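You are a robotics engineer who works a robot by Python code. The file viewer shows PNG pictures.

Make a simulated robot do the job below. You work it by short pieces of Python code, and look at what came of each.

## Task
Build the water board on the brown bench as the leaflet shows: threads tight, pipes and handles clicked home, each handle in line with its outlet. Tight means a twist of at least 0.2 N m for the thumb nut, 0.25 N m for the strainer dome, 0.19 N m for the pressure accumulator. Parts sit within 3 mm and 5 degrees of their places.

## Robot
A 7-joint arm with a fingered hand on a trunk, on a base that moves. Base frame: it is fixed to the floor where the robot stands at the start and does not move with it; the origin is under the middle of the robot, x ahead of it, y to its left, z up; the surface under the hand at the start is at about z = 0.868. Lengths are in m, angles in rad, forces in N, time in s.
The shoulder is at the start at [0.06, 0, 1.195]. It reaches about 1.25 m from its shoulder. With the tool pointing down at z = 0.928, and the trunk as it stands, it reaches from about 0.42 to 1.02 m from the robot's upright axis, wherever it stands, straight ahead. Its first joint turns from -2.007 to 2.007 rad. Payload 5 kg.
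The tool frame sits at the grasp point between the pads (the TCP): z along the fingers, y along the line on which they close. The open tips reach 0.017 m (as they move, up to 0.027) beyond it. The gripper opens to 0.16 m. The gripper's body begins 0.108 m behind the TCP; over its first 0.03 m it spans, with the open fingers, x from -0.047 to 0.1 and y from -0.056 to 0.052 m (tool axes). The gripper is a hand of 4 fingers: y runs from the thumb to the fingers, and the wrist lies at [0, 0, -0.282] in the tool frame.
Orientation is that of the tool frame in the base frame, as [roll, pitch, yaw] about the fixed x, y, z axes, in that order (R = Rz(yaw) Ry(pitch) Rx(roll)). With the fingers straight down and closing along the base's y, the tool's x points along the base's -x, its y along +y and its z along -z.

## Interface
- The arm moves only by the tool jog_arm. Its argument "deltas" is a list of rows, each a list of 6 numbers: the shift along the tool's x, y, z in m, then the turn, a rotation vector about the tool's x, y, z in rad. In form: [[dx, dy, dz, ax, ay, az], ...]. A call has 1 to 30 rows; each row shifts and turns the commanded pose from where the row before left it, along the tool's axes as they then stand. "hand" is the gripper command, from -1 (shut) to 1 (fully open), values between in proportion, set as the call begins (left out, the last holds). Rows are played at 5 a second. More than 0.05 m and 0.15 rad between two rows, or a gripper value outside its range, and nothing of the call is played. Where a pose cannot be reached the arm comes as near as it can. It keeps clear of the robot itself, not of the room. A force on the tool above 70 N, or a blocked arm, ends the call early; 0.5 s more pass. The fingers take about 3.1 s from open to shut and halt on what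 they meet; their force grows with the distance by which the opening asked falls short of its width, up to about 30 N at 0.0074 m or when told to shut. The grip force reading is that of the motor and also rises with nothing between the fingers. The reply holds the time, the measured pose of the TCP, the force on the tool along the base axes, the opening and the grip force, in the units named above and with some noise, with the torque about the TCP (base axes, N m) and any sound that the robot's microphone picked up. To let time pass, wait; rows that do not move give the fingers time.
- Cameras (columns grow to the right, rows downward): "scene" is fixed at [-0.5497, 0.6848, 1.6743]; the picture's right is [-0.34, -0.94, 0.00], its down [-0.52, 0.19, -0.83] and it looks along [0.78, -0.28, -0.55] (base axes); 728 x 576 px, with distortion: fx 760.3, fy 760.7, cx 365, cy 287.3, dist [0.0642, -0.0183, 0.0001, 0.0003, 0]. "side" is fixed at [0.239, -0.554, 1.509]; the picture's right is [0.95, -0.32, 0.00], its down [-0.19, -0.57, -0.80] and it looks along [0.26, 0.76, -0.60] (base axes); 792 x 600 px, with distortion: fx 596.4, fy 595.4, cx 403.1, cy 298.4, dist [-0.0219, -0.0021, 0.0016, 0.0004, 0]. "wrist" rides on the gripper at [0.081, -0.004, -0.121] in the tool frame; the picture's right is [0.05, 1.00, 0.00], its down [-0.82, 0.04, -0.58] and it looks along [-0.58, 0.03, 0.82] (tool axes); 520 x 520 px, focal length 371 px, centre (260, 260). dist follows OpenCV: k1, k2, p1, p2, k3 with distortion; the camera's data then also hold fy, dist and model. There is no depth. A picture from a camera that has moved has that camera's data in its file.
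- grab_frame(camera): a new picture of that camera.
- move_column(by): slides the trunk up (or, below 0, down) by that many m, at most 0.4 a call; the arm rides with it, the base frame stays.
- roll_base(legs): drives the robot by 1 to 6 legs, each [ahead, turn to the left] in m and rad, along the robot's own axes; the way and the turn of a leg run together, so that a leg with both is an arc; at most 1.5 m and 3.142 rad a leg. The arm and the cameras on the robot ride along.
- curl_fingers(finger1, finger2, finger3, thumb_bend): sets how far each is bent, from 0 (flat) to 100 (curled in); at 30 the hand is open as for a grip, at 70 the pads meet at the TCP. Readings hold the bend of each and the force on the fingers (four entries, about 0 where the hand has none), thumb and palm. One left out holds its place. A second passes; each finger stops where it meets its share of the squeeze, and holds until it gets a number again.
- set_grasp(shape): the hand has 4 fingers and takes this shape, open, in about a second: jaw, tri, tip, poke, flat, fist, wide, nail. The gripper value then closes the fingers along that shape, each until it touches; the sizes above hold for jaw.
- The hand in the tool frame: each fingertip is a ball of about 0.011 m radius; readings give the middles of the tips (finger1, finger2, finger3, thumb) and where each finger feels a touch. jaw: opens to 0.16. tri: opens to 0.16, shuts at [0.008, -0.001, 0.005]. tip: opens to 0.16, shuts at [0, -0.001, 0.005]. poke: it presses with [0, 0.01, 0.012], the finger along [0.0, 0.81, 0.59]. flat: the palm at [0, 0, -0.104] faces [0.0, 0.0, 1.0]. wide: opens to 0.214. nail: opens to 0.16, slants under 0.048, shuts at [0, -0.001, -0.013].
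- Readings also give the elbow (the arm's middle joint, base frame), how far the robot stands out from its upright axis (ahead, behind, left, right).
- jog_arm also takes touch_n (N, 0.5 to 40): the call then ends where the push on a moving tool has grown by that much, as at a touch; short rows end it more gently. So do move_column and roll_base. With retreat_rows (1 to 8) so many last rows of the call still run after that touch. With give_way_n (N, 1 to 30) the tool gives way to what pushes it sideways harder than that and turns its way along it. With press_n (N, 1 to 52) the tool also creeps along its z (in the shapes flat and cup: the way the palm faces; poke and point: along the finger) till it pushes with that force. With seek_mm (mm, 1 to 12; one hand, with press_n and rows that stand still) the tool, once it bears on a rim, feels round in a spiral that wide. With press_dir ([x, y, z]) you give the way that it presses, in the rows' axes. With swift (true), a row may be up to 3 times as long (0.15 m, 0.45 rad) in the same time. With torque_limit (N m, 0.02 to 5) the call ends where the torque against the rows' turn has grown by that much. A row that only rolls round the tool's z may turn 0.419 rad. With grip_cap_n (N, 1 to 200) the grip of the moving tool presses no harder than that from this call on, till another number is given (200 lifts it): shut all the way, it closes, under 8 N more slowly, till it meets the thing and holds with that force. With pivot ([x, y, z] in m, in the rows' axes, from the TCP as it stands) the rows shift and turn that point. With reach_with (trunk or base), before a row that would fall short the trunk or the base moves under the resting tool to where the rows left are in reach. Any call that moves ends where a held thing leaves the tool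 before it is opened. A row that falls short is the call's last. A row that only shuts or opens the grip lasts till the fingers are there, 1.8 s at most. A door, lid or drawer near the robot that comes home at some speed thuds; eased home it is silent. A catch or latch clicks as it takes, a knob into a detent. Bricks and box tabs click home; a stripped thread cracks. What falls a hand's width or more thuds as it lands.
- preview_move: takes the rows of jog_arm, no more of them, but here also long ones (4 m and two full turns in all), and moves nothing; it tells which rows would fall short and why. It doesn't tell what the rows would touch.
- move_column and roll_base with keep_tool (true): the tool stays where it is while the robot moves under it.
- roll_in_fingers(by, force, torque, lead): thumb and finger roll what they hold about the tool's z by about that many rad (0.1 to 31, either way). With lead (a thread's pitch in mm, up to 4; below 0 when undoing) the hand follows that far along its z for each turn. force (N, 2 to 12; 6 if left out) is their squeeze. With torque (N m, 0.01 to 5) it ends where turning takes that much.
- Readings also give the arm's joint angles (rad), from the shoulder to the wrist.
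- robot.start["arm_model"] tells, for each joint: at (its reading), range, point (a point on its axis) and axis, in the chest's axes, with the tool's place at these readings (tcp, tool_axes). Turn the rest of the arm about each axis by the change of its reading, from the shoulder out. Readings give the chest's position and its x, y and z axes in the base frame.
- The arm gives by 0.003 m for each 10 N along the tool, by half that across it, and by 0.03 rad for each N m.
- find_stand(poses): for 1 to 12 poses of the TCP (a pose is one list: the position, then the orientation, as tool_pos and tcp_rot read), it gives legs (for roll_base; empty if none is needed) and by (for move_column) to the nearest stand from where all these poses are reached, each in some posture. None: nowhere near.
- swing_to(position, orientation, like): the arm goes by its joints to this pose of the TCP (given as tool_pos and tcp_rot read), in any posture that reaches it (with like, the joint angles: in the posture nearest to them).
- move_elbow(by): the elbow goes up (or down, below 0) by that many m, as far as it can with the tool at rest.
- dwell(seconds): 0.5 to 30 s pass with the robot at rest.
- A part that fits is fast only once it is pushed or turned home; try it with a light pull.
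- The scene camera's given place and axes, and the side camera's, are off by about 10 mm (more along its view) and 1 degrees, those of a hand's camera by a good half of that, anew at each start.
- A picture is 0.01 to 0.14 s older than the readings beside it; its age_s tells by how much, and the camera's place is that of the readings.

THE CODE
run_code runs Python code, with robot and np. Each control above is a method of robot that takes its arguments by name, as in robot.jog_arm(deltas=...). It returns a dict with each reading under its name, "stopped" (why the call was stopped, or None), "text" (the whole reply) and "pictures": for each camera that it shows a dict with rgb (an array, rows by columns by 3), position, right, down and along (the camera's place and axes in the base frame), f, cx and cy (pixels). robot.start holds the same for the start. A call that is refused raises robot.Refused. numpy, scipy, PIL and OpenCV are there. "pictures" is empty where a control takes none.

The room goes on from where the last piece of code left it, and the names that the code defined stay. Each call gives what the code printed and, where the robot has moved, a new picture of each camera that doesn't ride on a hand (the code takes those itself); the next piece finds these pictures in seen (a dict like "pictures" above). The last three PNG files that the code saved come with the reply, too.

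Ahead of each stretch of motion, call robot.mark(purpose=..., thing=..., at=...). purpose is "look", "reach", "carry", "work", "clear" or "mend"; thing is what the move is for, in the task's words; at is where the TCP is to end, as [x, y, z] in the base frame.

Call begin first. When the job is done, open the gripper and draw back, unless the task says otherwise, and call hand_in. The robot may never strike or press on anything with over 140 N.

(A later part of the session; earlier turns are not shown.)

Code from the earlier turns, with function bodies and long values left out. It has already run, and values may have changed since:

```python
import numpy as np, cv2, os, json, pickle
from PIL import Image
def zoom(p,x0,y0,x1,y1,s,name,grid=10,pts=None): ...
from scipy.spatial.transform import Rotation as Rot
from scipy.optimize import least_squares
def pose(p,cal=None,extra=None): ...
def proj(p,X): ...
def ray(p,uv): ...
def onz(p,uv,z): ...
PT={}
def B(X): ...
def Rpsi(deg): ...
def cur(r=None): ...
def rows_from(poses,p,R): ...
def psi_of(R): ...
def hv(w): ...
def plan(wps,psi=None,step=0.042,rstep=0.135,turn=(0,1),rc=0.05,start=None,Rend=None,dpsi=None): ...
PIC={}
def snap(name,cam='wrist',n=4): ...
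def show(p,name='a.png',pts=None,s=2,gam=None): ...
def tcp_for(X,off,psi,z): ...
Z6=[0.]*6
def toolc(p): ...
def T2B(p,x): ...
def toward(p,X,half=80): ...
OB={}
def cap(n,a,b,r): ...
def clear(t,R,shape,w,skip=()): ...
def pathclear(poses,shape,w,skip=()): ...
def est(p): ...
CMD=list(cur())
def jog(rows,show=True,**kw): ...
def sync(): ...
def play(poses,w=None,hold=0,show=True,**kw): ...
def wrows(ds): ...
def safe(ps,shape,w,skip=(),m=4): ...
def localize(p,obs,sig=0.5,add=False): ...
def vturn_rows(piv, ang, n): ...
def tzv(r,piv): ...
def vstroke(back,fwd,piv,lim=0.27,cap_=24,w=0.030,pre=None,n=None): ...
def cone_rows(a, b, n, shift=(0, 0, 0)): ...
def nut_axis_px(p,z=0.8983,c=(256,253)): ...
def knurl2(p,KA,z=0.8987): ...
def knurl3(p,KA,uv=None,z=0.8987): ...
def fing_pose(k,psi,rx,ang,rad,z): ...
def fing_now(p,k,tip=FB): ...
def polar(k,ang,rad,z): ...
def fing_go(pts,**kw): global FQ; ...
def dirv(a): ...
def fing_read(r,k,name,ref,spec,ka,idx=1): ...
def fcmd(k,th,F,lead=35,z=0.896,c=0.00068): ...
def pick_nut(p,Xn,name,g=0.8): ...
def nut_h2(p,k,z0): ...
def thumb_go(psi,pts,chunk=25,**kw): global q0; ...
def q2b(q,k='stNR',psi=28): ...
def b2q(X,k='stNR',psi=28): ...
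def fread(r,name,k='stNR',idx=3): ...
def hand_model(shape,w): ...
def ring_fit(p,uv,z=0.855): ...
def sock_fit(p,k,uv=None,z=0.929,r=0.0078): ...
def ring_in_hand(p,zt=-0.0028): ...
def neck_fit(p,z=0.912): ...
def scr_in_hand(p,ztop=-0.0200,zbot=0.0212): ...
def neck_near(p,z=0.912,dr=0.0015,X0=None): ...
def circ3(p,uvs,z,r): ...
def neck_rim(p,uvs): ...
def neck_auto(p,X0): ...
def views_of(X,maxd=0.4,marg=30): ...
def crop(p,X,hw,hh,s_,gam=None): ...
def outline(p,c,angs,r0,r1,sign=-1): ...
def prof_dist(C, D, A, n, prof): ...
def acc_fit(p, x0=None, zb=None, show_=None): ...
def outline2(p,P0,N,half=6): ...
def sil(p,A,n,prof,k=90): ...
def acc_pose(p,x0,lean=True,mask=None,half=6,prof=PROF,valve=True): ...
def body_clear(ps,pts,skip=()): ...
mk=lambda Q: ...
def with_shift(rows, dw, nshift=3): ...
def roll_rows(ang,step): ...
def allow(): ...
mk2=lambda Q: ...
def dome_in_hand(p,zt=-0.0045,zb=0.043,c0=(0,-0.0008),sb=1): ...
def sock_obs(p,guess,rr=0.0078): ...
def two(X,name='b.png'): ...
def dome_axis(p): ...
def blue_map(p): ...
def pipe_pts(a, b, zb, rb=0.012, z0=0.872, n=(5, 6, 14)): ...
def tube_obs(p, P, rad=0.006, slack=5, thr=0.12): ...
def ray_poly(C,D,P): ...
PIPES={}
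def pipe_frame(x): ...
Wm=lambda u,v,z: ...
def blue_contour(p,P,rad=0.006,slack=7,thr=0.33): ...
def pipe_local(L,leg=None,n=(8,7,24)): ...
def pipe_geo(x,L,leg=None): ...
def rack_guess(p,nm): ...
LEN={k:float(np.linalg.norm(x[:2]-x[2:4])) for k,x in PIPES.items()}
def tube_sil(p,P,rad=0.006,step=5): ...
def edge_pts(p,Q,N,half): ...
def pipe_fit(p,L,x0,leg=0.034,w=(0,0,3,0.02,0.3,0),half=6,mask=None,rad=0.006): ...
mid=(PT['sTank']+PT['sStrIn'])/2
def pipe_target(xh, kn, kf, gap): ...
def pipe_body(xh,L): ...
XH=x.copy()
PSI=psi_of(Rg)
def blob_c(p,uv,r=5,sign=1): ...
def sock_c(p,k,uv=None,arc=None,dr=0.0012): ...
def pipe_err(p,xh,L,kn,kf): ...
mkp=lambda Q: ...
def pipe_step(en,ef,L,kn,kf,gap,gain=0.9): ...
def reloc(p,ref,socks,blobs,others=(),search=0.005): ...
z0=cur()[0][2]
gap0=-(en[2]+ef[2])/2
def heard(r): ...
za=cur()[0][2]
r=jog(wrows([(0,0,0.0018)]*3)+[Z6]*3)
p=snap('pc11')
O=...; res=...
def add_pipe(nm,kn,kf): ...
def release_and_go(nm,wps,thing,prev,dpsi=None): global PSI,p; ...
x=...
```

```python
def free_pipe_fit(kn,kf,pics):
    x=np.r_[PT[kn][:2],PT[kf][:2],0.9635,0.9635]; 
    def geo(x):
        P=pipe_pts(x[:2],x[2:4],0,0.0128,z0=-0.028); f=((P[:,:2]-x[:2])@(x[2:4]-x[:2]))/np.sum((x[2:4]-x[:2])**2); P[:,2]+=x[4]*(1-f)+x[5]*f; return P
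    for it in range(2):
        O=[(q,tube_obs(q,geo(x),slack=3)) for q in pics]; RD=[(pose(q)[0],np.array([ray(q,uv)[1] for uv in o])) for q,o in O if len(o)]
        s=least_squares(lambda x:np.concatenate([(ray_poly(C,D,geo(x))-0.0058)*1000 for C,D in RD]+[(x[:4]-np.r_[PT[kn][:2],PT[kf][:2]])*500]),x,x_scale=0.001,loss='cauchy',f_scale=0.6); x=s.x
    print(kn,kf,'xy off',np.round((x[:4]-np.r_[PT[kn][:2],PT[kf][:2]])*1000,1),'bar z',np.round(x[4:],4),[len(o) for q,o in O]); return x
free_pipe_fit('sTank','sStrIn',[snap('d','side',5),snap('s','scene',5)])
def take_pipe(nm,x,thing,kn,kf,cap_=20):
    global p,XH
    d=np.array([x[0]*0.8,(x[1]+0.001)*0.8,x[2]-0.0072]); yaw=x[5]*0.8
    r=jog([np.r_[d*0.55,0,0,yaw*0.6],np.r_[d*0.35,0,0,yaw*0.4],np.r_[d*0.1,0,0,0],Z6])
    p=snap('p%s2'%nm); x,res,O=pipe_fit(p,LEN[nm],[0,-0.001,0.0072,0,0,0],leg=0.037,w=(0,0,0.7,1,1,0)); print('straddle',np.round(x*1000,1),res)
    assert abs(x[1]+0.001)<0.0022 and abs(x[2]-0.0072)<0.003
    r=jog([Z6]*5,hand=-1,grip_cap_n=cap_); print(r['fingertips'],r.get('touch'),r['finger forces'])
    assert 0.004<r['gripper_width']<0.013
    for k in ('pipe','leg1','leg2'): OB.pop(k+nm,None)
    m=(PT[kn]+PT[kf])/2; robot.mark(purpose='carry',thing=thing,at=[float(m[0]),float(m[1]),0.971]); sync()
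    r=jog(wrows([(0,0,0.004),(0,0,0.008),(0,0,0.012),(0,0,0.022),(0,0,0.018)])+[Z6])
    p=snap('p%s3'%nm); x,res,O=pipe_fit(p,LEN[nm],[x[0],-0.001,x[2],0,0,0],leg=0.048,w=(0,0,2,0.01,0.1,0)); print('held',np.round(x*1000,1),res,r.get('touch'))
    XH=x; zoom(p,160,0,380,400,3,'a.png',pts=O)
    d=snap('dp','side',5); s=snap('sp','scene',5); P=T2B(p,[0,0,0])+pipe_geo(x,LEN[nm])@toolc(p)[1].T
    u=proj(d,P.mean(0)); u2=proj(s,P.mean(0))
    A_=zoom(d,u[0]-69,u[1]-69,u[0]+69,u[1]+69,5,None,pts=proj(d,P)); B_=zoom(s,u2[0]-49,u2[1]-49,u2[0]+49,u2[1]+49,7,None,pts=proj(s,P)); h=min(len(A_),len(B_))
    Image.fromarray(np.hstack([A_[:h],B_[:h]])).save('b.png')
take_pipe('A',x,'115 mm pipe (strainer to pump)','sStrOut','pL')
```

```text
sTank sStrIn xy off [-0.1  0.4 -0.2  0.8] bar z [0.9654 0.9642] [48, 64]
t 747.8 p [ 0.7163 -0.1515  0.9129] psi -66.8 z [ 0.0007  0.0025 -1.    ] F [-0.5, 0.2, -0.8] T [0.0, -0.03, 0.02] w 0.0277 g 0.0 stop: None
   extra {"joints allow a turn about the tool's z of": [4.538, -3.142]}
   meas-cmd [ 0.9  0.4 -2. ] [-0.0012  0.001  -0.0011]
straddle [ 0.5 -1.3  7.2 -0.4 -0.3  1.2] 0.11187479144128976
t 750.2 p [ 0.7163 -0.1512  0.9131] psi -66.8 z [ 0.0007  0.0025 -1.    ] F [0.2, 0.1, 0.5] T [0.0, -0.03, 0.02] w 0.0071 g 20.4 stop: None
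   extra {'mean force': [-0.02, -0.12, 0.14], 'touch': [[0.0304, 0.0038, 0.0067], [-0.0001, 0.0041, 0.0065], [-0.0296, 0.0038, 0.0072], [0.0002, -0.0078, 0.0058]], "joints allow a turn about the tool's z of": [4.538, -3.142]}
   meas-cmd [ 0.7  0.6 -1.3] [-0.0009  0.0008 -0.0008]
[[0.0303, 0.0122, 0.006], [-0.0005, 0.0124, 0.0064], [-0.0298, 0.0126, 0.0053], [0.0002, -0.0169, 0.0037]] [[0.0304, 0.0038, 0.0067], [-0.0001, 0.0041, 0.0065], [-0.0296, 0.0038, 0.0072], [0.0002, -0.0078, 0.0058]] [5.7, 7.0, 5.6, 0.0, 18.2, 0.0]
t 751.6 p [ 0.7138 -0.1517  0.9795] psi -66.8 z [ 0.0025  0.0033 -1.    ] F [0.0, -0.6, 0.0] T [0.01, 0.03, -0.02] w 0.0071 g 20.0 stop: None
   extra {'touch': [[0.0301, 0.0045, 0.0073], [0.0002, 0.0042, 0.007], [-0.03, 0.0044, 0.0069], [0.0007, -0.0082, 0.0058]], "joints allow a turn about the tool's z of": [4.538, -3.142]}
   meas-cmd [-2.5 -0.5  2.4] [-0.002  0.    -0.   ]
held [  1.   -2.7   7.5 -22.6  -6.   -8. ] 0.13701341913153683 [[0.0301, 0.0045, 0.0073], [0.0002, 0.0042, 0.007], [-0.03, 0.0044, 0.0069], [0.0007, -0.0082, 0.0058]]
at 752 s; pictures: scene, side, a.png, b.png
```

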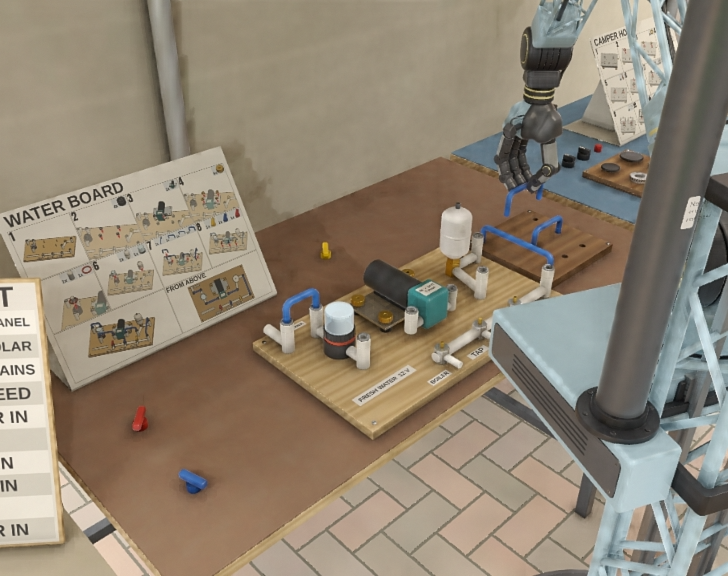

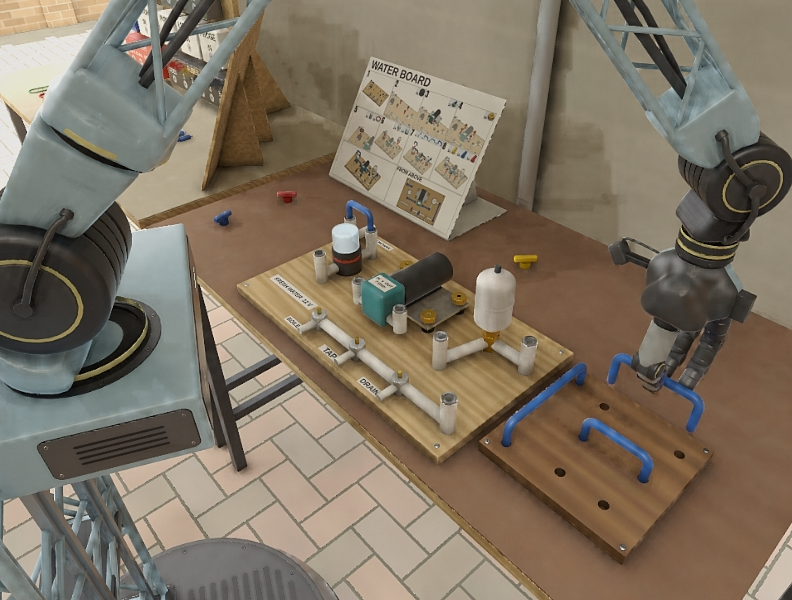

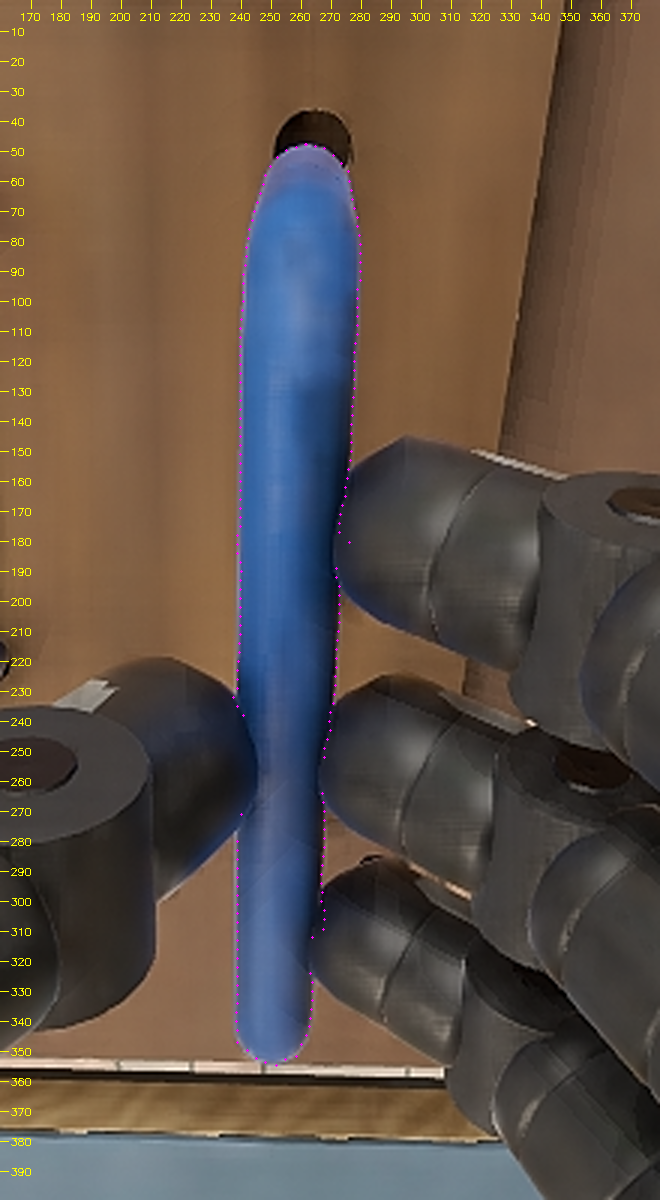

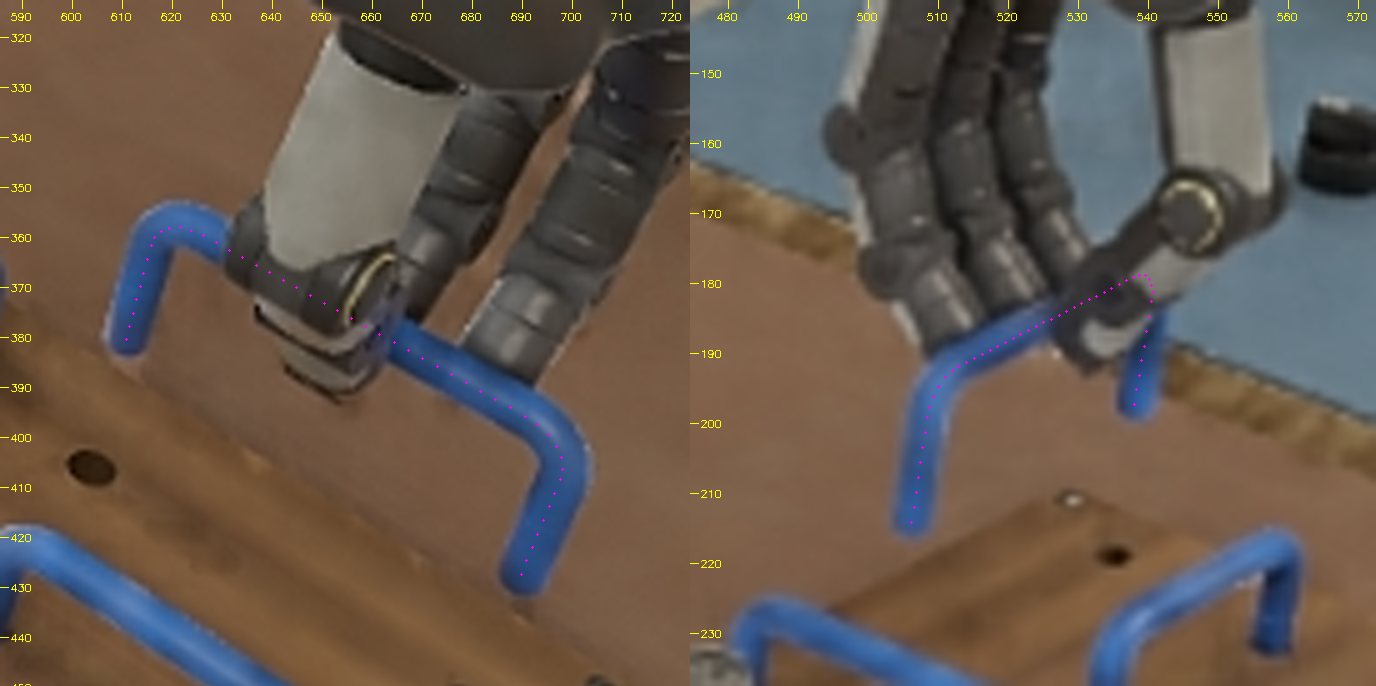

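```python
import inspect
print(cur()); print(XH)
```

```text
(array([ 0.7138, -0.1517,  0.9795]), array([[-0.3933,  0.9194,  0.0025],
       [ 0.9194,  0.3933,  0.0033],
       [ 0.002 ,  0.0036, -1.    ]]))
[ 0.001  -0.0027  0.0075 -0.0226 -0.006  -0.008 ]
at 752 s; pictures: none, as the robot has not moved
```

```python
print(np.linalg.norm(PT['sStrOut']-PT['pL']),PT['sStrOut'],PT['pL'],PT['pR2'],PT['sAccIn'],np.linalg.norm(PT['pR2']-PT['sAccIn']),np.linalg.norm(PT['sMan']-PT['sAccOut']))
print(LEN); print(views_of(PT['pL']))
print(list(OB.keys()))
tg,Rg=pipe_target(XH,'sStrOut','pL',0.008); PSI=psi_of(Rg); tilt=Rot.from_matrix(Rpsi(PSI).T@Rg).as_rotvec(); print(tg,B(tg),PSI,tilt,B(cur()[0]))
```

```text
0.11435262032855258 [0.3783 0.3432 0.929 ] [0.4223 0.2376 0.928 ] [0.463  0.1423 0.928 ] [0.4994 0.0597 0.929 ] 0.09021085598425159 0.16945158115665426
{'C': 0.06514437280079621, 'B': 0.08970004576990884, 'A': 0.1148613234533759, 'L': 0.16959537037937306}
[('f3d', (72, 454), 0.259), ('s3b', (127, 431), 0.223), ('s4a', (279, 366), 0.17), ('s4b', (279, 372), 0.169), ('s4c', (290, 438), 0.154), ('pu4', (444, 33), 0.141), ('n3k', (43, 432), 0.207), ('n2d', (373, 177), 0.127), ('n2e', (396, 198), 0.12), ('n2f', (410, 214), 0.112), ('n2g', (233, 249), 0.162), ('n2h', (232, 248), 0.142), ('n2i', (207, 275), 0.144), ('n2j0', (210, 279), 0.146), ('n2j1', (212, 282), 0.148), ('n2k', (229, 268), 0.153), ('n2l', (244, 262), 0.155), ('n2m', (248, 261), 0.155), ('n2n', (198, 271), 0.143), ('n2o', (200, 304), 0.155), ('n2p', (387, 201), 0.129), ('n2q', (417, 224), 0.119), ('n2r', (393, 182), 0.111), ('n2s', (416, 219), 0.122), ('n2t', (414, 217), 0.122), ('n2u', (409, 194), 0.118), ('n2v', (423, 227), 0.114), ('n2w0', (423, 232), 0.113), ('n2w1', (417, 214), 0.111), ('n2w2', (407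, 202), 0.107), ('n2w3', (399, 185), 0.105), ('n2x', (423, 229), 0.114), ('n2y', (422, 229), 0.114), ('n2z0', (405, 193), 0.106), ('n2z1', (423, 225), 0.114), ('n2z2', (422, 224), 0.114), ('n2z3', (390, 191), 0.108), ('n2A', (417, 216), 0.114), ('n2B', (413, 219), 0.114), ('n2C', (385, 187), 0.111), ('n2D', (445, 226), 0.141), ('n2E', (466, 246), 0.122), ('n2F', (485, 220), 0.119), ('n2G', (489, 159), 0.113), ('n1d', (267, 439), 0.238), ('n1e', (269, 470), 0.232), ('n1f', (268, 488), 0.229), ('n1g', (447, 148), 0.153), ('n1h', (459, 153), 0.146), ('n1i', (462, 153), 0.148), ('n1j', (463, 153), 0.148), ('n1k', (441, 166), 0.129), ('n1l', (430, 191), 0.129), ('n1m', (427, 170), 0.128), ('n1n', (427, 187), 0.129), ('n1o', (427, 201), 0.129), ('n1p', (419, 203), 0.127), ('n1q', (383, 224), 0.126), ('n1r', (427, 178), 0.124), ('n1s', (420, 195), 0.125), ('n1t', (406, 205), 0.125), ('n1u', (336, 213), 0.12), ('n1v', (366, 119), 0.173), ('ac5', (319, 418), 0.368), ('ac6', (320, 436), 0.361), ('ac9', (306, 440), 0.358), ('ac10', (308, 446), 0.358), ('pc6', (81, 372), 0.308), ('pc7', (81, 378), 0.304), ('pc8', (76, 391), 0.301), ('pc9', (69, 404), 0.298), ('pc10', (67, 404), 0.296), ('pc11', (71, 401), 0.297)]
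['sTank', 'sStrIn', 'sStrOut', 'sAccIn', 'sAccOut', 'sMan', 'stFL', 'stNL', 'stFR', 'stNR', 'v1', 'v1s', 'v2', 'v2s', 'v3', 'v3s', 'str', 'neck', 'tee', 'teen', 'strpipe', 'tankpipe', 'accp1', 'accp2', 'man', 'v1o', 'v2o', 'v3o', 'red', 'yel', 'blue', 'pipeL', 'leg1L', 'leg2L', 'pipeB', 'leg1B', 'leg2B', 'board', 'rack', 'wall', 'leafbase', 'leaflet', 'wallpipe', 'motor', 'motorend', 'head', 'plate', 'pL', 'pR', 'pLp', 'oring', 'screen', 'acc', 'accv', 'dome', 'collar', 'pipeC', 'leg1C', 'leg2C']
[0.4033 0.2905 0.9932] [-108.8014  -23.982   993.1972] -67.82472147982773 [0.0227 0.0059 0.0001] [420.1521  86.2186 979.5   ]
at 752 s; pictures: none, as the robot has not moved
```

```python
ims=[]
for nm_ in ['n2g','n2o','n1v','n1g','n2D','s4a']:
    q=PIC[nm_]; u=proj(q,PT['pL']); a=np.linspace(0,2*np.pi,24,endpoint=False)
    P=PT['pL']+np.c_[np.cos(a),np.sin(a),0*a]*0.0074
    h=44
    im=zoom(q,u[0]-h,u[1]-h,u[0]+h,u[1]+h,5,None,pts=proj(q,P)); ims.append(cv2.resize(np.asarray(im),(440,440)))
    print(nm_,'extra' in q)
Image.fromarray(np.vstack([np.hstack(ims[:3]),np.hstack(ims[3:])])).save('a.png')
```

```text
n2g True
n2o True
n1v True
n1g True
n2D True
s4a False
at 752 s; pictures: a.png
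```

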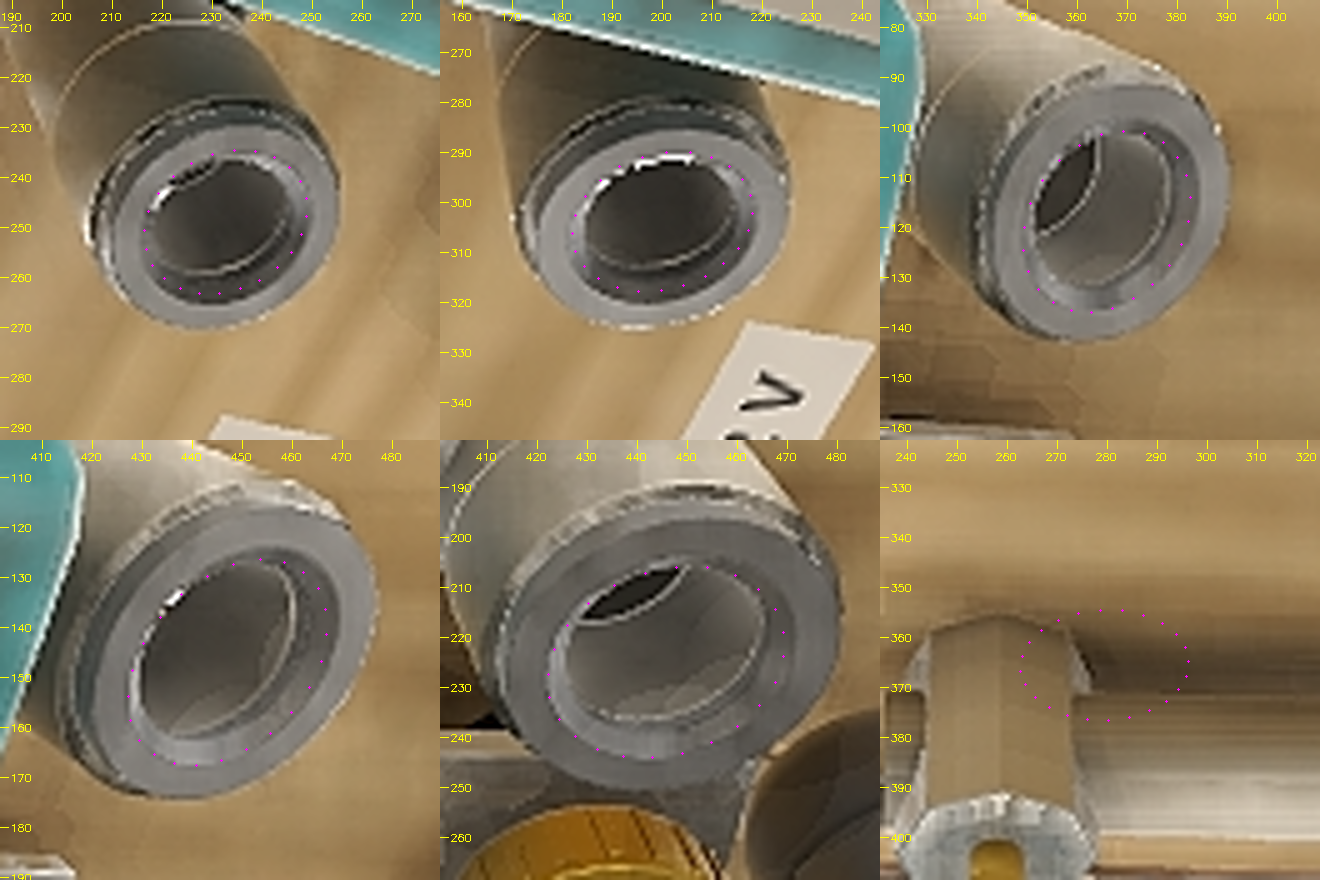

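```python
sync()
wps=[Wm(400,60,1.015),Wm(300,-30,1.03),Wm(165,-35,1.03),Wm(0,-28,1.03),tg+[0,0,0.022],tg]
ps=plan(wps,PSI,start=tuple(CMD),Rend=tilt,step=0.046,rc=0.06)
print(len(ps)); print(pathclear(ps,'jaw',0.010,())); bc=body_clear(ps,pipe_body(XH,LEN['A'])); print(bc)
print(robot.preview_move(deltas=[list(map(float,r_)) for r_ in rows_from(ps,*CMD)])['text'])
```

```text
14
(32.3, 'dome')
[(42.3, 'pipeL'), (44.8, 'pipeL'), (51.8, 'pipeB'), (63.9, 'pipeB'), (59.6, 'pipeL'), (45.0, 'sAccIn'), (45.2, 'sAccIn'), (44.6, 'pR'), (25.5, 'head'), (25.3, 'head'), (28.0, 'head'), (18.3, 'head'), (10.6, 'head'), (6.8, 'pL')]
every row is in reach
fingertips at the last pose, as now bent (base frame): [[0.406, 0.323, 0.987], [0.417, 0.296, 0.986], [0.428, 0.268, 0.986], [0.39, 0.285, 0.989]]
at 752 s; pictures: scene, side
```

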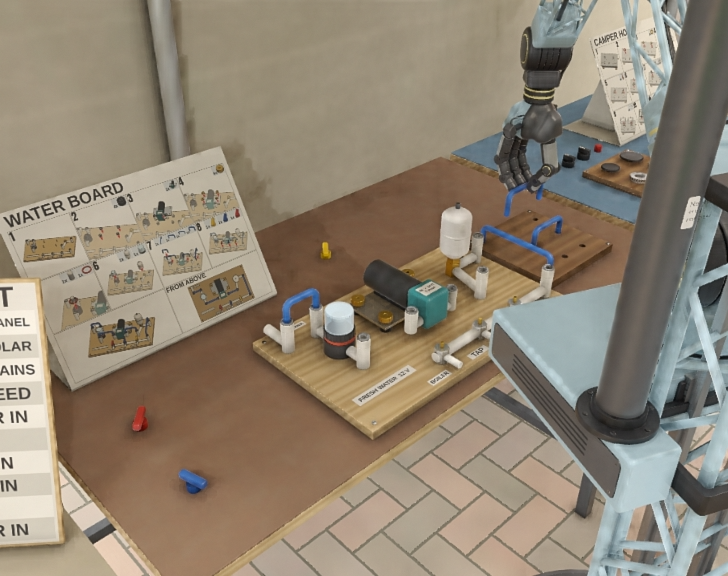

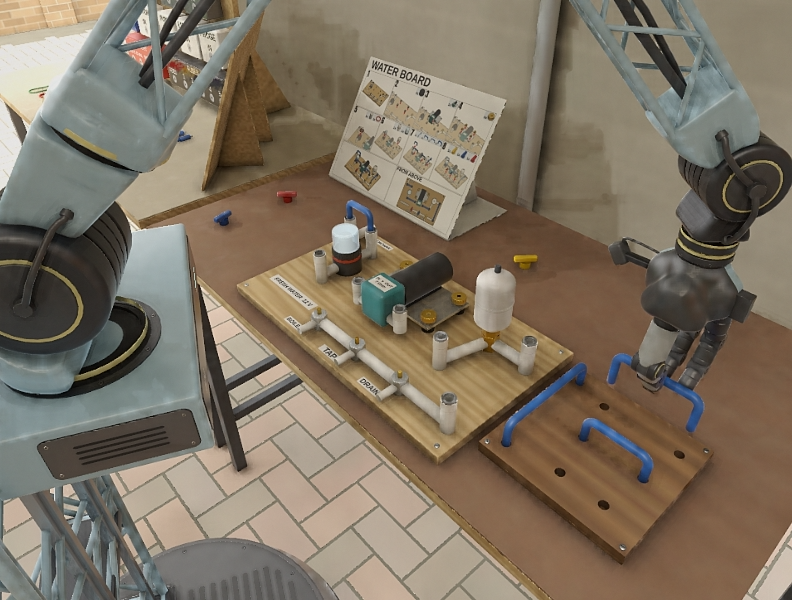

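```python
robot.mark(purpose='carry',thing='blue pipe (strainer to pump)',at=[float(tg[0]),float(tg[1]),0.971])
wps=[Wm(400,60,1.015),Wm(300,-30,1.033),Wm(165,-35,1.035),Wm(0,-28,1.035),tg+[0,0,0.036],tg]
ps=plan(wps,PSI,start=tuple(CMD),Rend=tilt,step=0.044,rc=0.04)
safe(ps,'jaw',0.010); print(body_clear(ps,pipe_body(XH,LEN['A'])))
r=play(ps,hold=3)
p=snap('pA4'); L=LEN['A']
P=T2B(p,[0,0,0])+pipe_geo(XH,L)@toolc(p)[1].T
show(p,'a.png',pts=np.vstack([proj(p,P),proj(p,np.array([PT[k] for k in ['sStrOut','pL','tNL','v1']]))]))
```

```text
clearance (32.3, 'dome')
[(42.6, 'pipeL'), (46.5, 'pipeL'), (52.2, 'pipeB'), (64.0, 'pipeB'), (66.5, 'pipeL'), (54.1, 'sAccIn'), (48.0, 'sAccIn'), (56.3, 'pR'), (34.4, 'head'), (30.5, 'head'), (31.2, 'head'), (29.3, 'head'), (27.0, 'head'), (18.3, 'head'), (6.8, 'pL')]
t 755.3 p [0.4058 0.2924 0.994 ] psi -68.0 z [-0.0237 -0.0042 -0.9997] F [0.7, -0.5, -1.0] T [-0.01, 0.04, -0.05] w 0.0071 g 20.3 stop: None
   extra {'mean force': [-0.09, 0.3, -0.25], 'touch': [[0.0307, 0.0043, 0.0063], [-0.0004, 0.004, 0.0069], [-0.0302, 0.0037, 0.0079], [0.0003, -0.0078, 0.0058]], "joints allow a turn about the tool's z of": [3.665, -4.363]}
   meas-cmd [2.5 1.9 0.8] [ 0.0009 -0.0009  0.0027]
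   err mm [2.5 1.9 0.8] rows 15
at 755 s; pictures: scene, side, a.png
```

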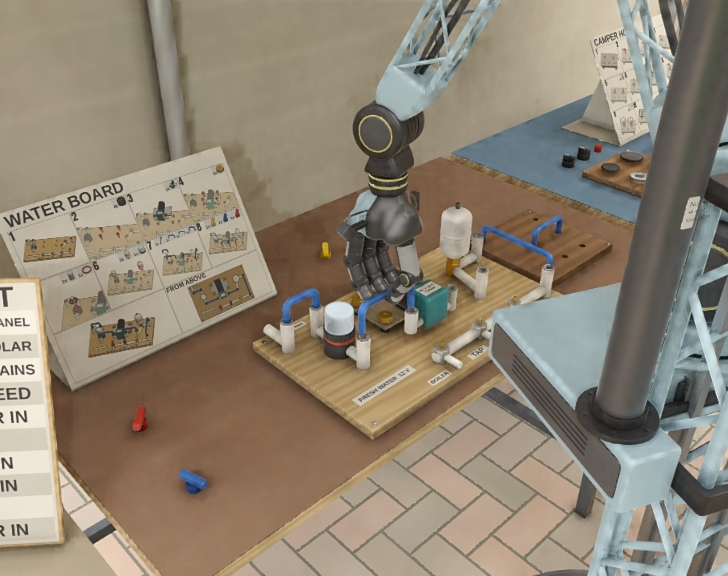

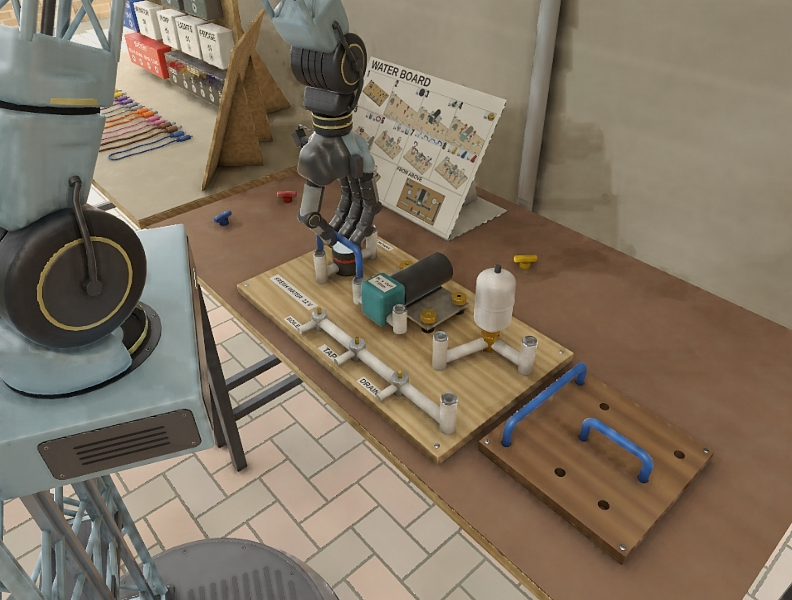

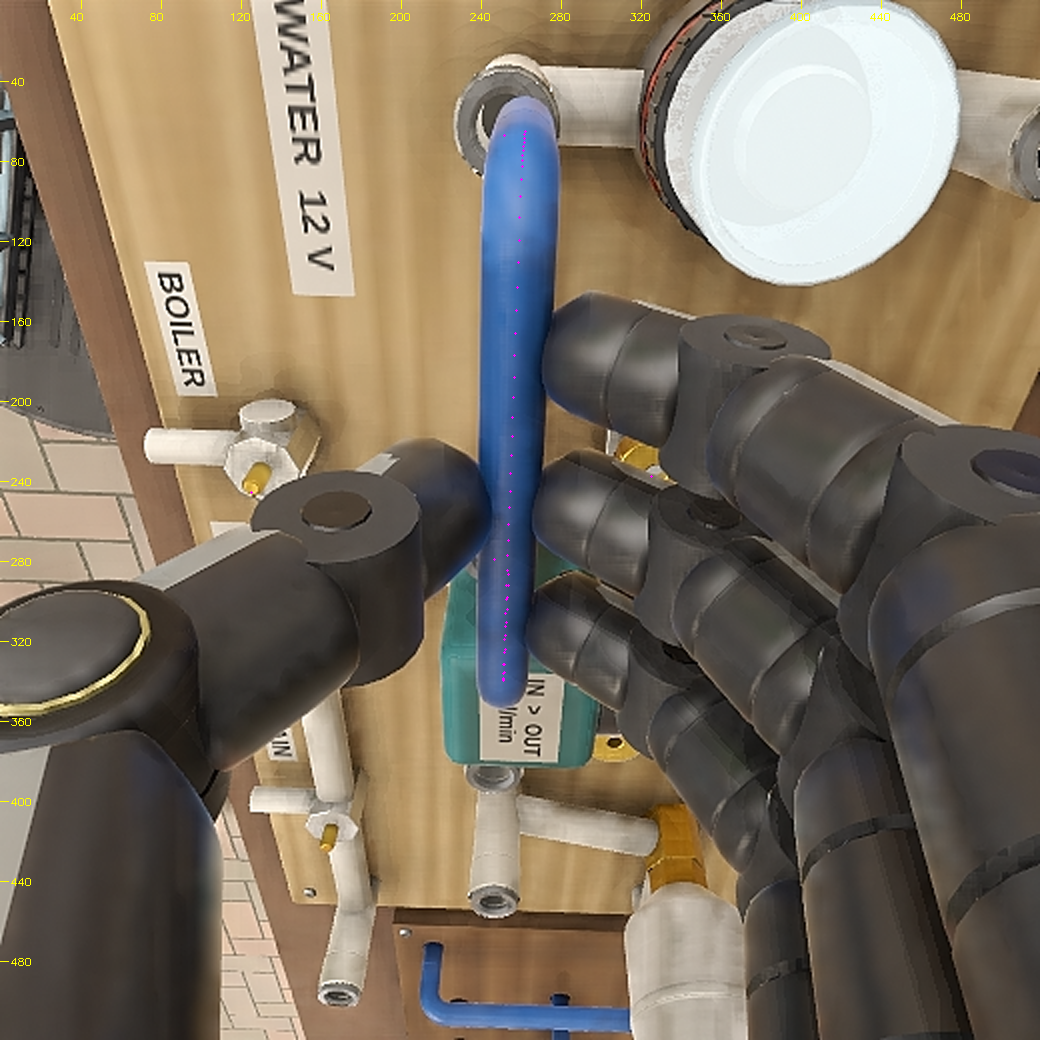

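```python
p=snap('pA4',n=3) if 'n' in inspect.signature(snap).parameters else snap('pA4')
ob={}; EE=[]
for k,uv,arc in [('sStrOut',(251,61),75),('sAccIn',(246,449),None),('sMan',(170,496),None)]:
    a=toward(p,PT[k],0)[0]
    ob[k],res,E=sock_c(p,k,uv,arc=None,dr=0.0011); print(k,np.round(ob[k],1),res,np.round(proj(p,PT[k]),1))
for k,uv in [('bNR',(154,445)),('rNL',(202,466))]:
    ob[k]=blob_c(p,uv,3); print(k,np.round(ob[k],1),np.round(proj(p,PT[k]),1))
for k in ['v1','v3','pR2','tNL']: print(k,np.round(proj(p,PT[k]),1))
def circ_pts(X,r=0.0074,n=24):
    a=np.linspace(0,2*np.pi,n,endpoint=False); return X+np.c_[np.cos(a),np.sin(a),0*a]*r
ims=[]
for k,h in [('sStrOut',40),('sAccIn',20),('sMan',20)]:
    u=ob[k]; P=circ_pts(onz(p,u,PT[k][2])); ims.append(cv2.resize(np.asarray(zoom(p,u[0]-h,u[1]-h,u[0]+h,u[1]+h,440//(2*h),None,pts=proj(p,P))),(440,440)))
for k,h in [('pL',30),('pR2',20),('v1',20)]:
    u=proj(p,PT[k]); P=circ_pts(PT[k],0.0074 if k!='v1' else 0.003); ims.append(cv2.resize(np.asarray(zoom(p,u[0]-h,u[1]-h,u[0]+h,u[1]+h,440//(2*h),None,pts=proj(p,P))),(440,440)))
Image.fromarray(np.vstack([np.hstack(ims[:3]),np.hstack(ims[3:])])).save('a.png')
```

```text
sStrOut [252.5  62.9] 0.00011327551597321156 [251.4  67.1]
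sAccIn [246.5 449.1] 0.00029993142517199724 [245.5 451.8]
sMan [169.1 496.1] 0.0003514647773435499 [168.7 498.4]
bNR [153.9 445.7] [154.  446.7]
rNL [202.1 465.8] [201.6 466.7]
v1 [124.8 245.3]
v3 [162.  424.3]
pR2 [245.1 387.5]
tNL [325.2 237.3]
at 755 s; pictures: a.png
```

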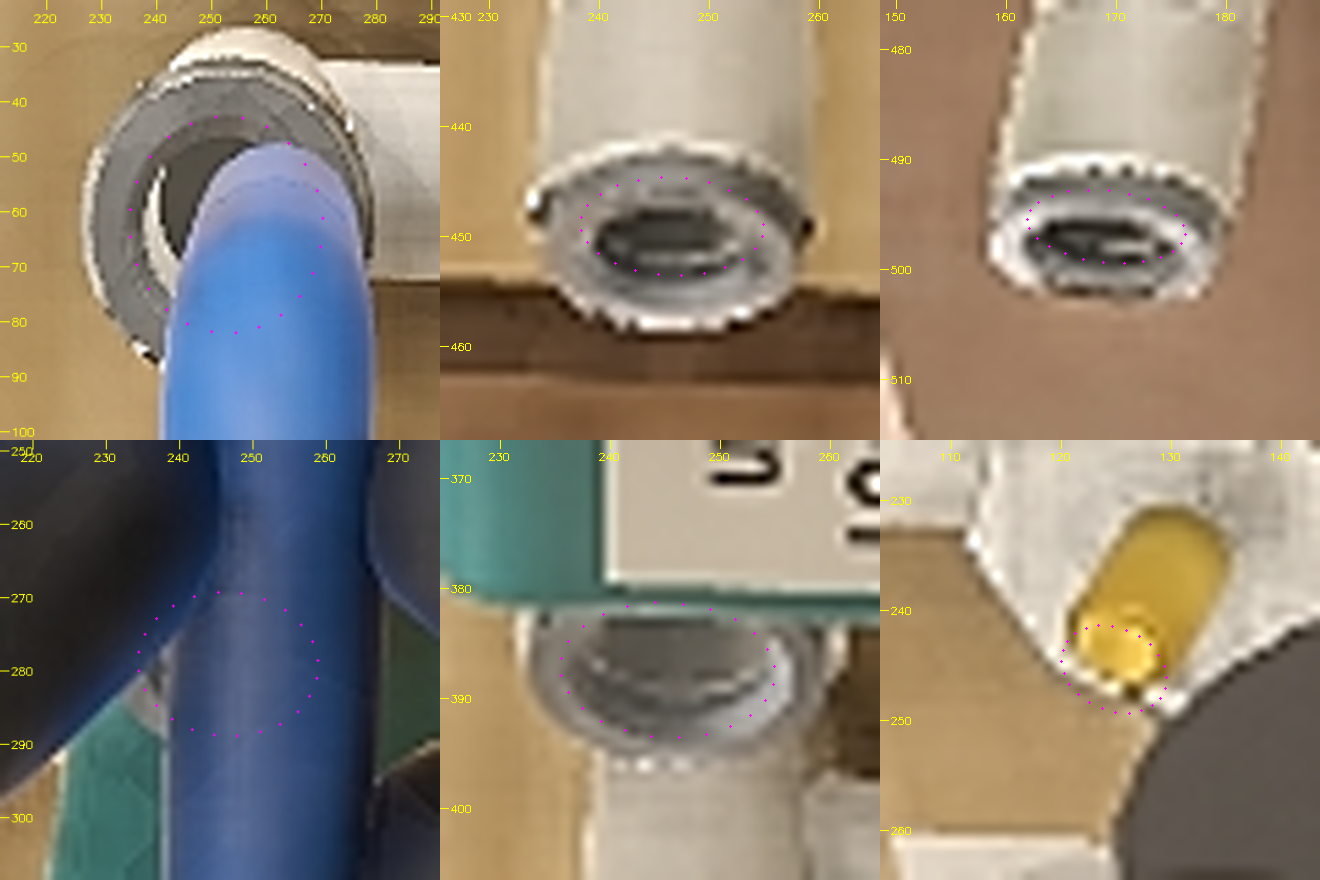

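```python
ob['sAccIn']=(246.2,451.0); ob['sMan']=(168.9,498.0); ob['pR2']=(246.0,387.0); ob['v1']=(124.6,244.2)
localize(p,ob); REF=p
x,res,O=pipe_fit(p,L,XH,leg=0.048,w=(0,0,2,0.01,0.1,0)); print(np.round(x*1000,1),res,np.round(XH*1000,1))
en,ef=pipe_err(p,XH,L,'sStrOut','pL'); en,ef=pipe_err(p,x,L,'sStrOut','pL')
print(B(PT['sStrOut']-en),B(PT['pL']-ef))
d=snap('dp','side',5); s=snap('sp','scene',5)
two((PT['sStrOut']+PT['pL'])/2+[0,0,0.015])
```

```text
extra [-0.5  0.5  1.5 -1.9 -0.1  0.1] res [-0.   0.3 -0.2  0.2  0.1 -0.1  0.3  0.3 -0.1  0.2 -0.2 -0.3  0.1 -0.4]
[  1.6  -2.8   7.5 -16.5 -20.2  -2. ] 0.11467319365574252 [  1.   -2.7   7.5 -22.6  -6.   -8. ]
near err [-3.6 -1.8 -6.6] far err [-3.8 -1.4 -7.8] leg axis [-0.    -0.002 -1.   ]
near err [-3.5 -1.8 -5.8] far err [-3.2 -1.1 -8.6] leg axis [-0.001 -0.017 -1.   ]
[-167.2977  -22.1994  934.7816] [-52.4674 -24.1641 936.5851]
at 755 s; pictures: b.png
```

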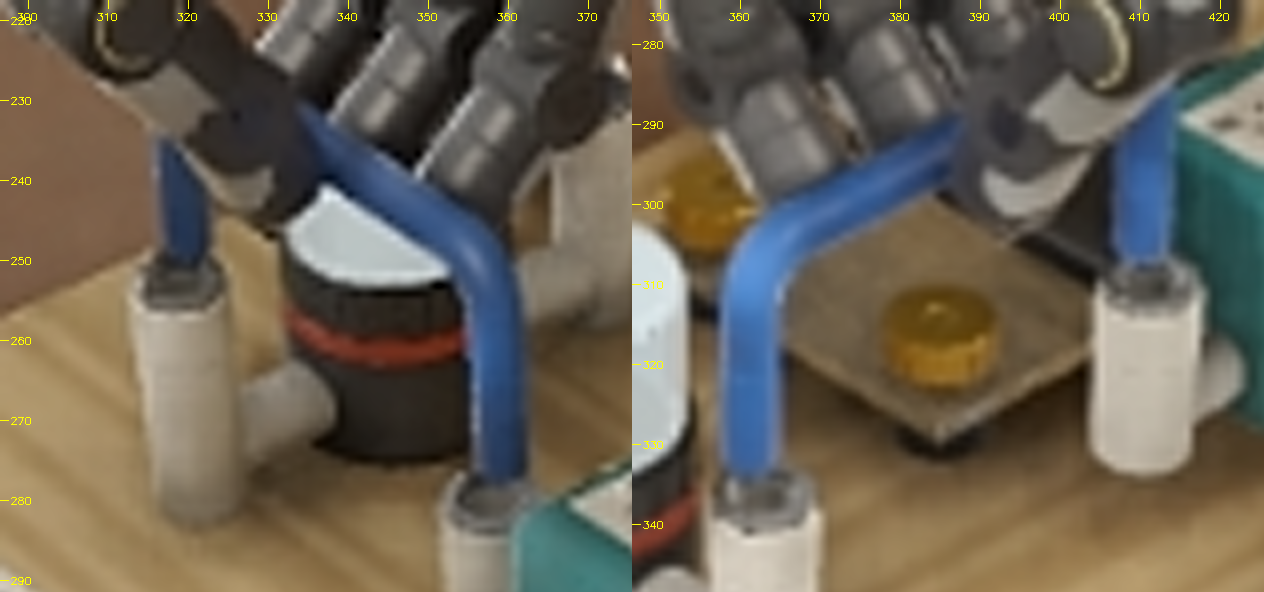

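```python
en,ef=pipe_err(p,XH,L,'sStrOut','pL')
r=jog(pipe_step(en,ef,L,'sStrOut','pL',0.003)+[Z6]*2)
p=snap('pA5')
ob=reloc(p,REF,{'sStrOut':None},{'bNR':3,'rNL':3},{'sAccIn':0.012,'sMan':0.012,'pR2':0.010,'v1':0.008})
en,ef=pipe_err(p,XH,L,'sStrOut','pL')
u=ob['sStrOut']; zoom(p,u[0]-45,u[1]-45,u[0]+45,u[1]+45,7,'a.png',pts=proj(p,circ_pts(PT['sStrOut'])))
two((PT['sStrOut']+PT['pL'])/2+[0,0,0.015])
```

```text
near err [-3.6 -1.8 -6.6] far err [-3.8 -1.4 -7.8] leg axis [-0.    -0.002 -1.   ]
t 756.2 p [0.4026 0.2904 0.9896] psi -68.0 z [-0.0237 -0.0042 -0.9997] F [-0.3, 0.4, -0.6] T [0.02, 0.01, 0.02] w 0.0072 g 20.1 stop: None
   extra {'mean force': [0.07, 0.07, 0.05], 'touch': [[0.0296, 0.004, 0.0066], [0.0001, 0.0038, 0.0077], [-0.0304, 0.0041, 0.0077], [-0.0004, -0.0073, 0.0065]], "joints allow a turn about the tool's z of": [3.665, -4.363]}
   meas-cmd [2.  0.9 0.4] [ 0.0007 -0.0007  0.0017]
extra [ 1.7  0.8  2.1  0.6 -1.3  3.2] res [ 4.5  0.3  0.2  0.1  0.4  0.3 -0.6 -0.2  0.4 -0.2 -1.2 -0.8 -1.1  0.2]
near err [-1.4 -0.1 -3.3] far err [-1.4  0.5 -4.4] leg axis [-0.001 -0.001 -1.   ]
at 756 s; pictures: scene, side, a.png, b.png
```

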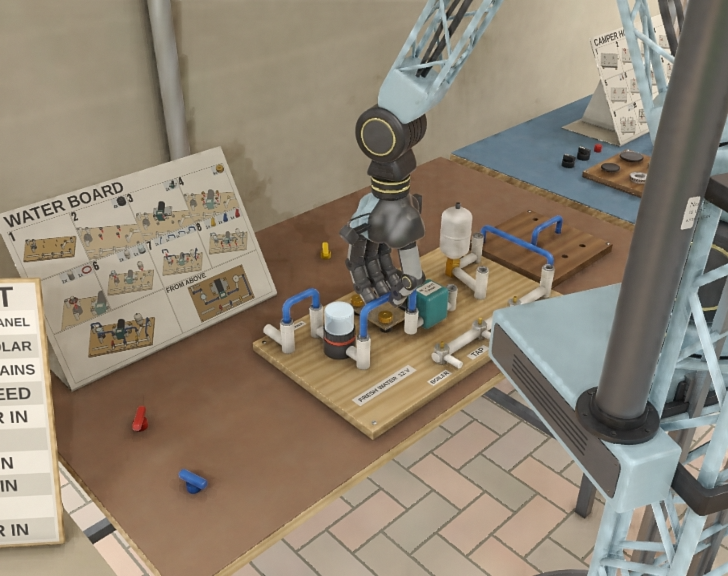

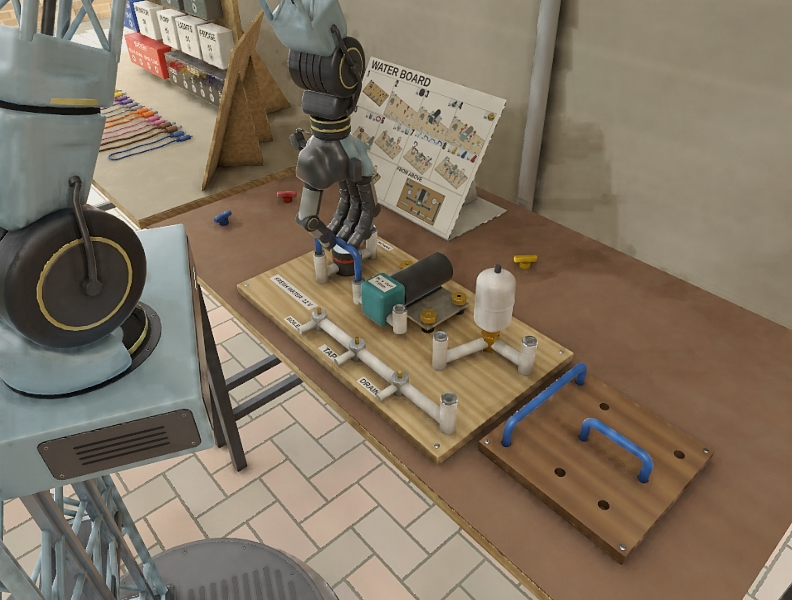

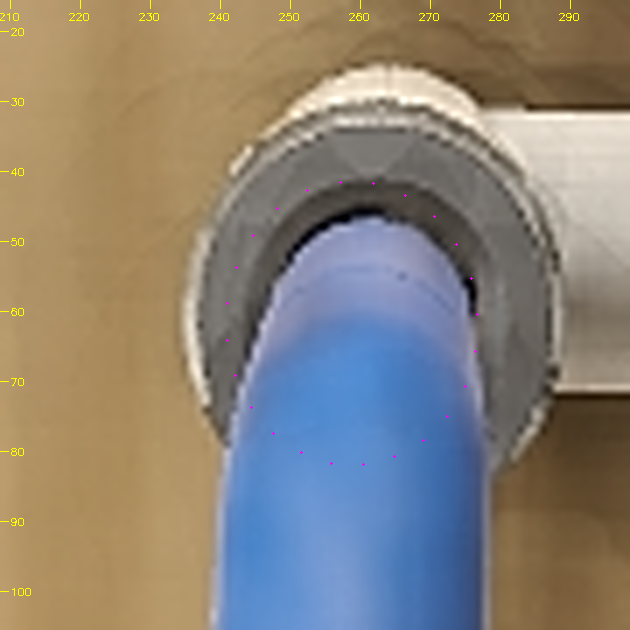

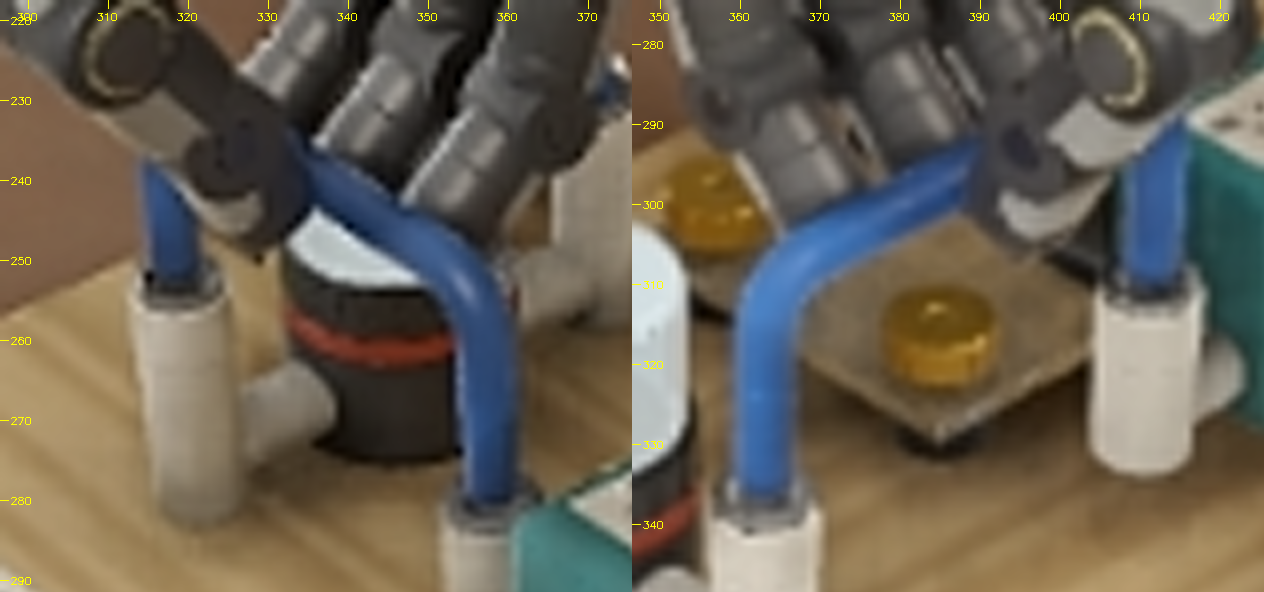

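```python
ob['sStrOut'],res,E=sock_c(p,'sStrOut',(262.2,61.3),dr=0.0008); print(ob,res)
localize(p,ob); en,ef=pipe_err(p,XH,L,'sStrOut','pL')
u=ob['sStrOut']; zoom(p,u[0]-45,u[1]-45,u[0]+45,u[1]+45,7,'a.png',pts=proj(p,circ_pts(PT['sStrOut'])))
```

```text
{'sStrOut': (np.float64(262.06400051782873), np.float64(61.72726808834099)), 'bNR': (np.float64(156.3), np.float64(448.9)), 'rNL': (np.float64(204.125), np.float64(468.75)), 'sAccIn': (np.float64(250.22183691556748), np.float64(455.10581200040644)), 'sMan': (np.float64(171.3426874076343), np.float64(501.90804945867103)), 'pR2': (np.float64(251.02833439846412), np.float64(390.9311797495635)), 'v1': (np.float64(128.5602900208785), np.float64(245.77421624696635))} 0.0001561602222520525
extra [ 0.3  0.4  2.7 -0.4  0.5  0.2] res [ 0.1  0.2 -0.   0.   0.2  0.3 -0.2  0.1  0.2 -0.2 -0.4 -0.4  0.2  0. ]
near err [-0.2  0.7 -2.7] far err [-0.6  1.1 -3.9] leg axis [-0.001 -0.002 -1.   ]
at 756 s; pictures: a.png
```

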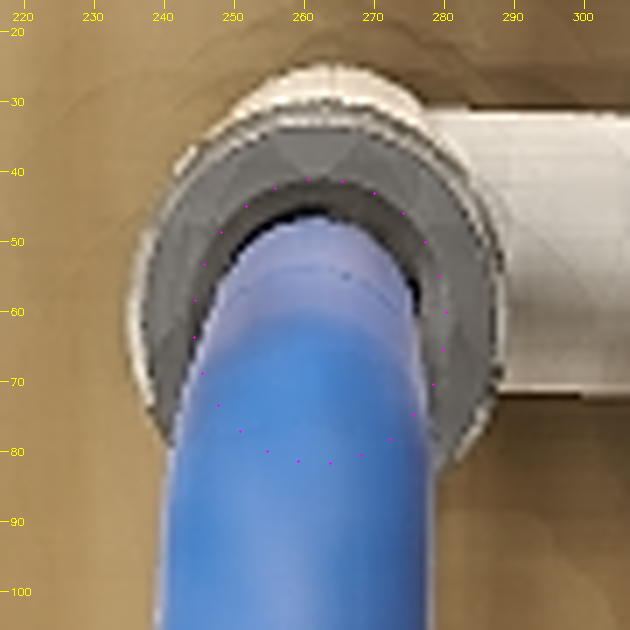

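```python
robot.mark(purpose='work',thing='blue pipe (strainer to pump)',at=[0.4024,0.291,0.971])
z0=cur()[0][2]; print(z0)
r=jog(wrows([(-0.0003,0.0006,-0.002)]+[(0,0,-0.003)]*4),touch_n=4)
print('depth',round((z0-cur()[0][2])*1000-3.3,1), heard(r))
```

```text
0.9896
t 757.5 p [0.403  0.2899 0.9822] psi -68.0 z [-0.0237 -0.0042 -0.9997] F [-0.4, -0.6, 0.2] T [0.02, -0.01, -0.01] w 0.005 g 20.3 stop: stopped in row 4: the force on the tool changed by as much as was asked; the commanded pose now lies on the row's line, as far along as the tool got
   extra {'touch': [[0.0297, 0.0037, 0.0065], [-0.0001, 0.0044, 0.006], [-0.03, 0.0047, 0.0061], [0.0003, -0.0085, 0.0054]], "joints allow a turn about the tool's z of": [3.665, -4.363], 'stopped in row 4': "the force on the tool changed by as much as was asked; the commanded pose now lies on the row's line, as far along as the tool got"}
   meas-cmd [ 2.2 -0.4  6.9] [ 0.0005 -0.0005  0.0013]
depth 4.1 ["stopped in row 4: the force on the tool changed by as much as was asked; the commanded pose now lies on the row's line, as far along as the tool got"]
at 758 s; pictures: scene, side
```

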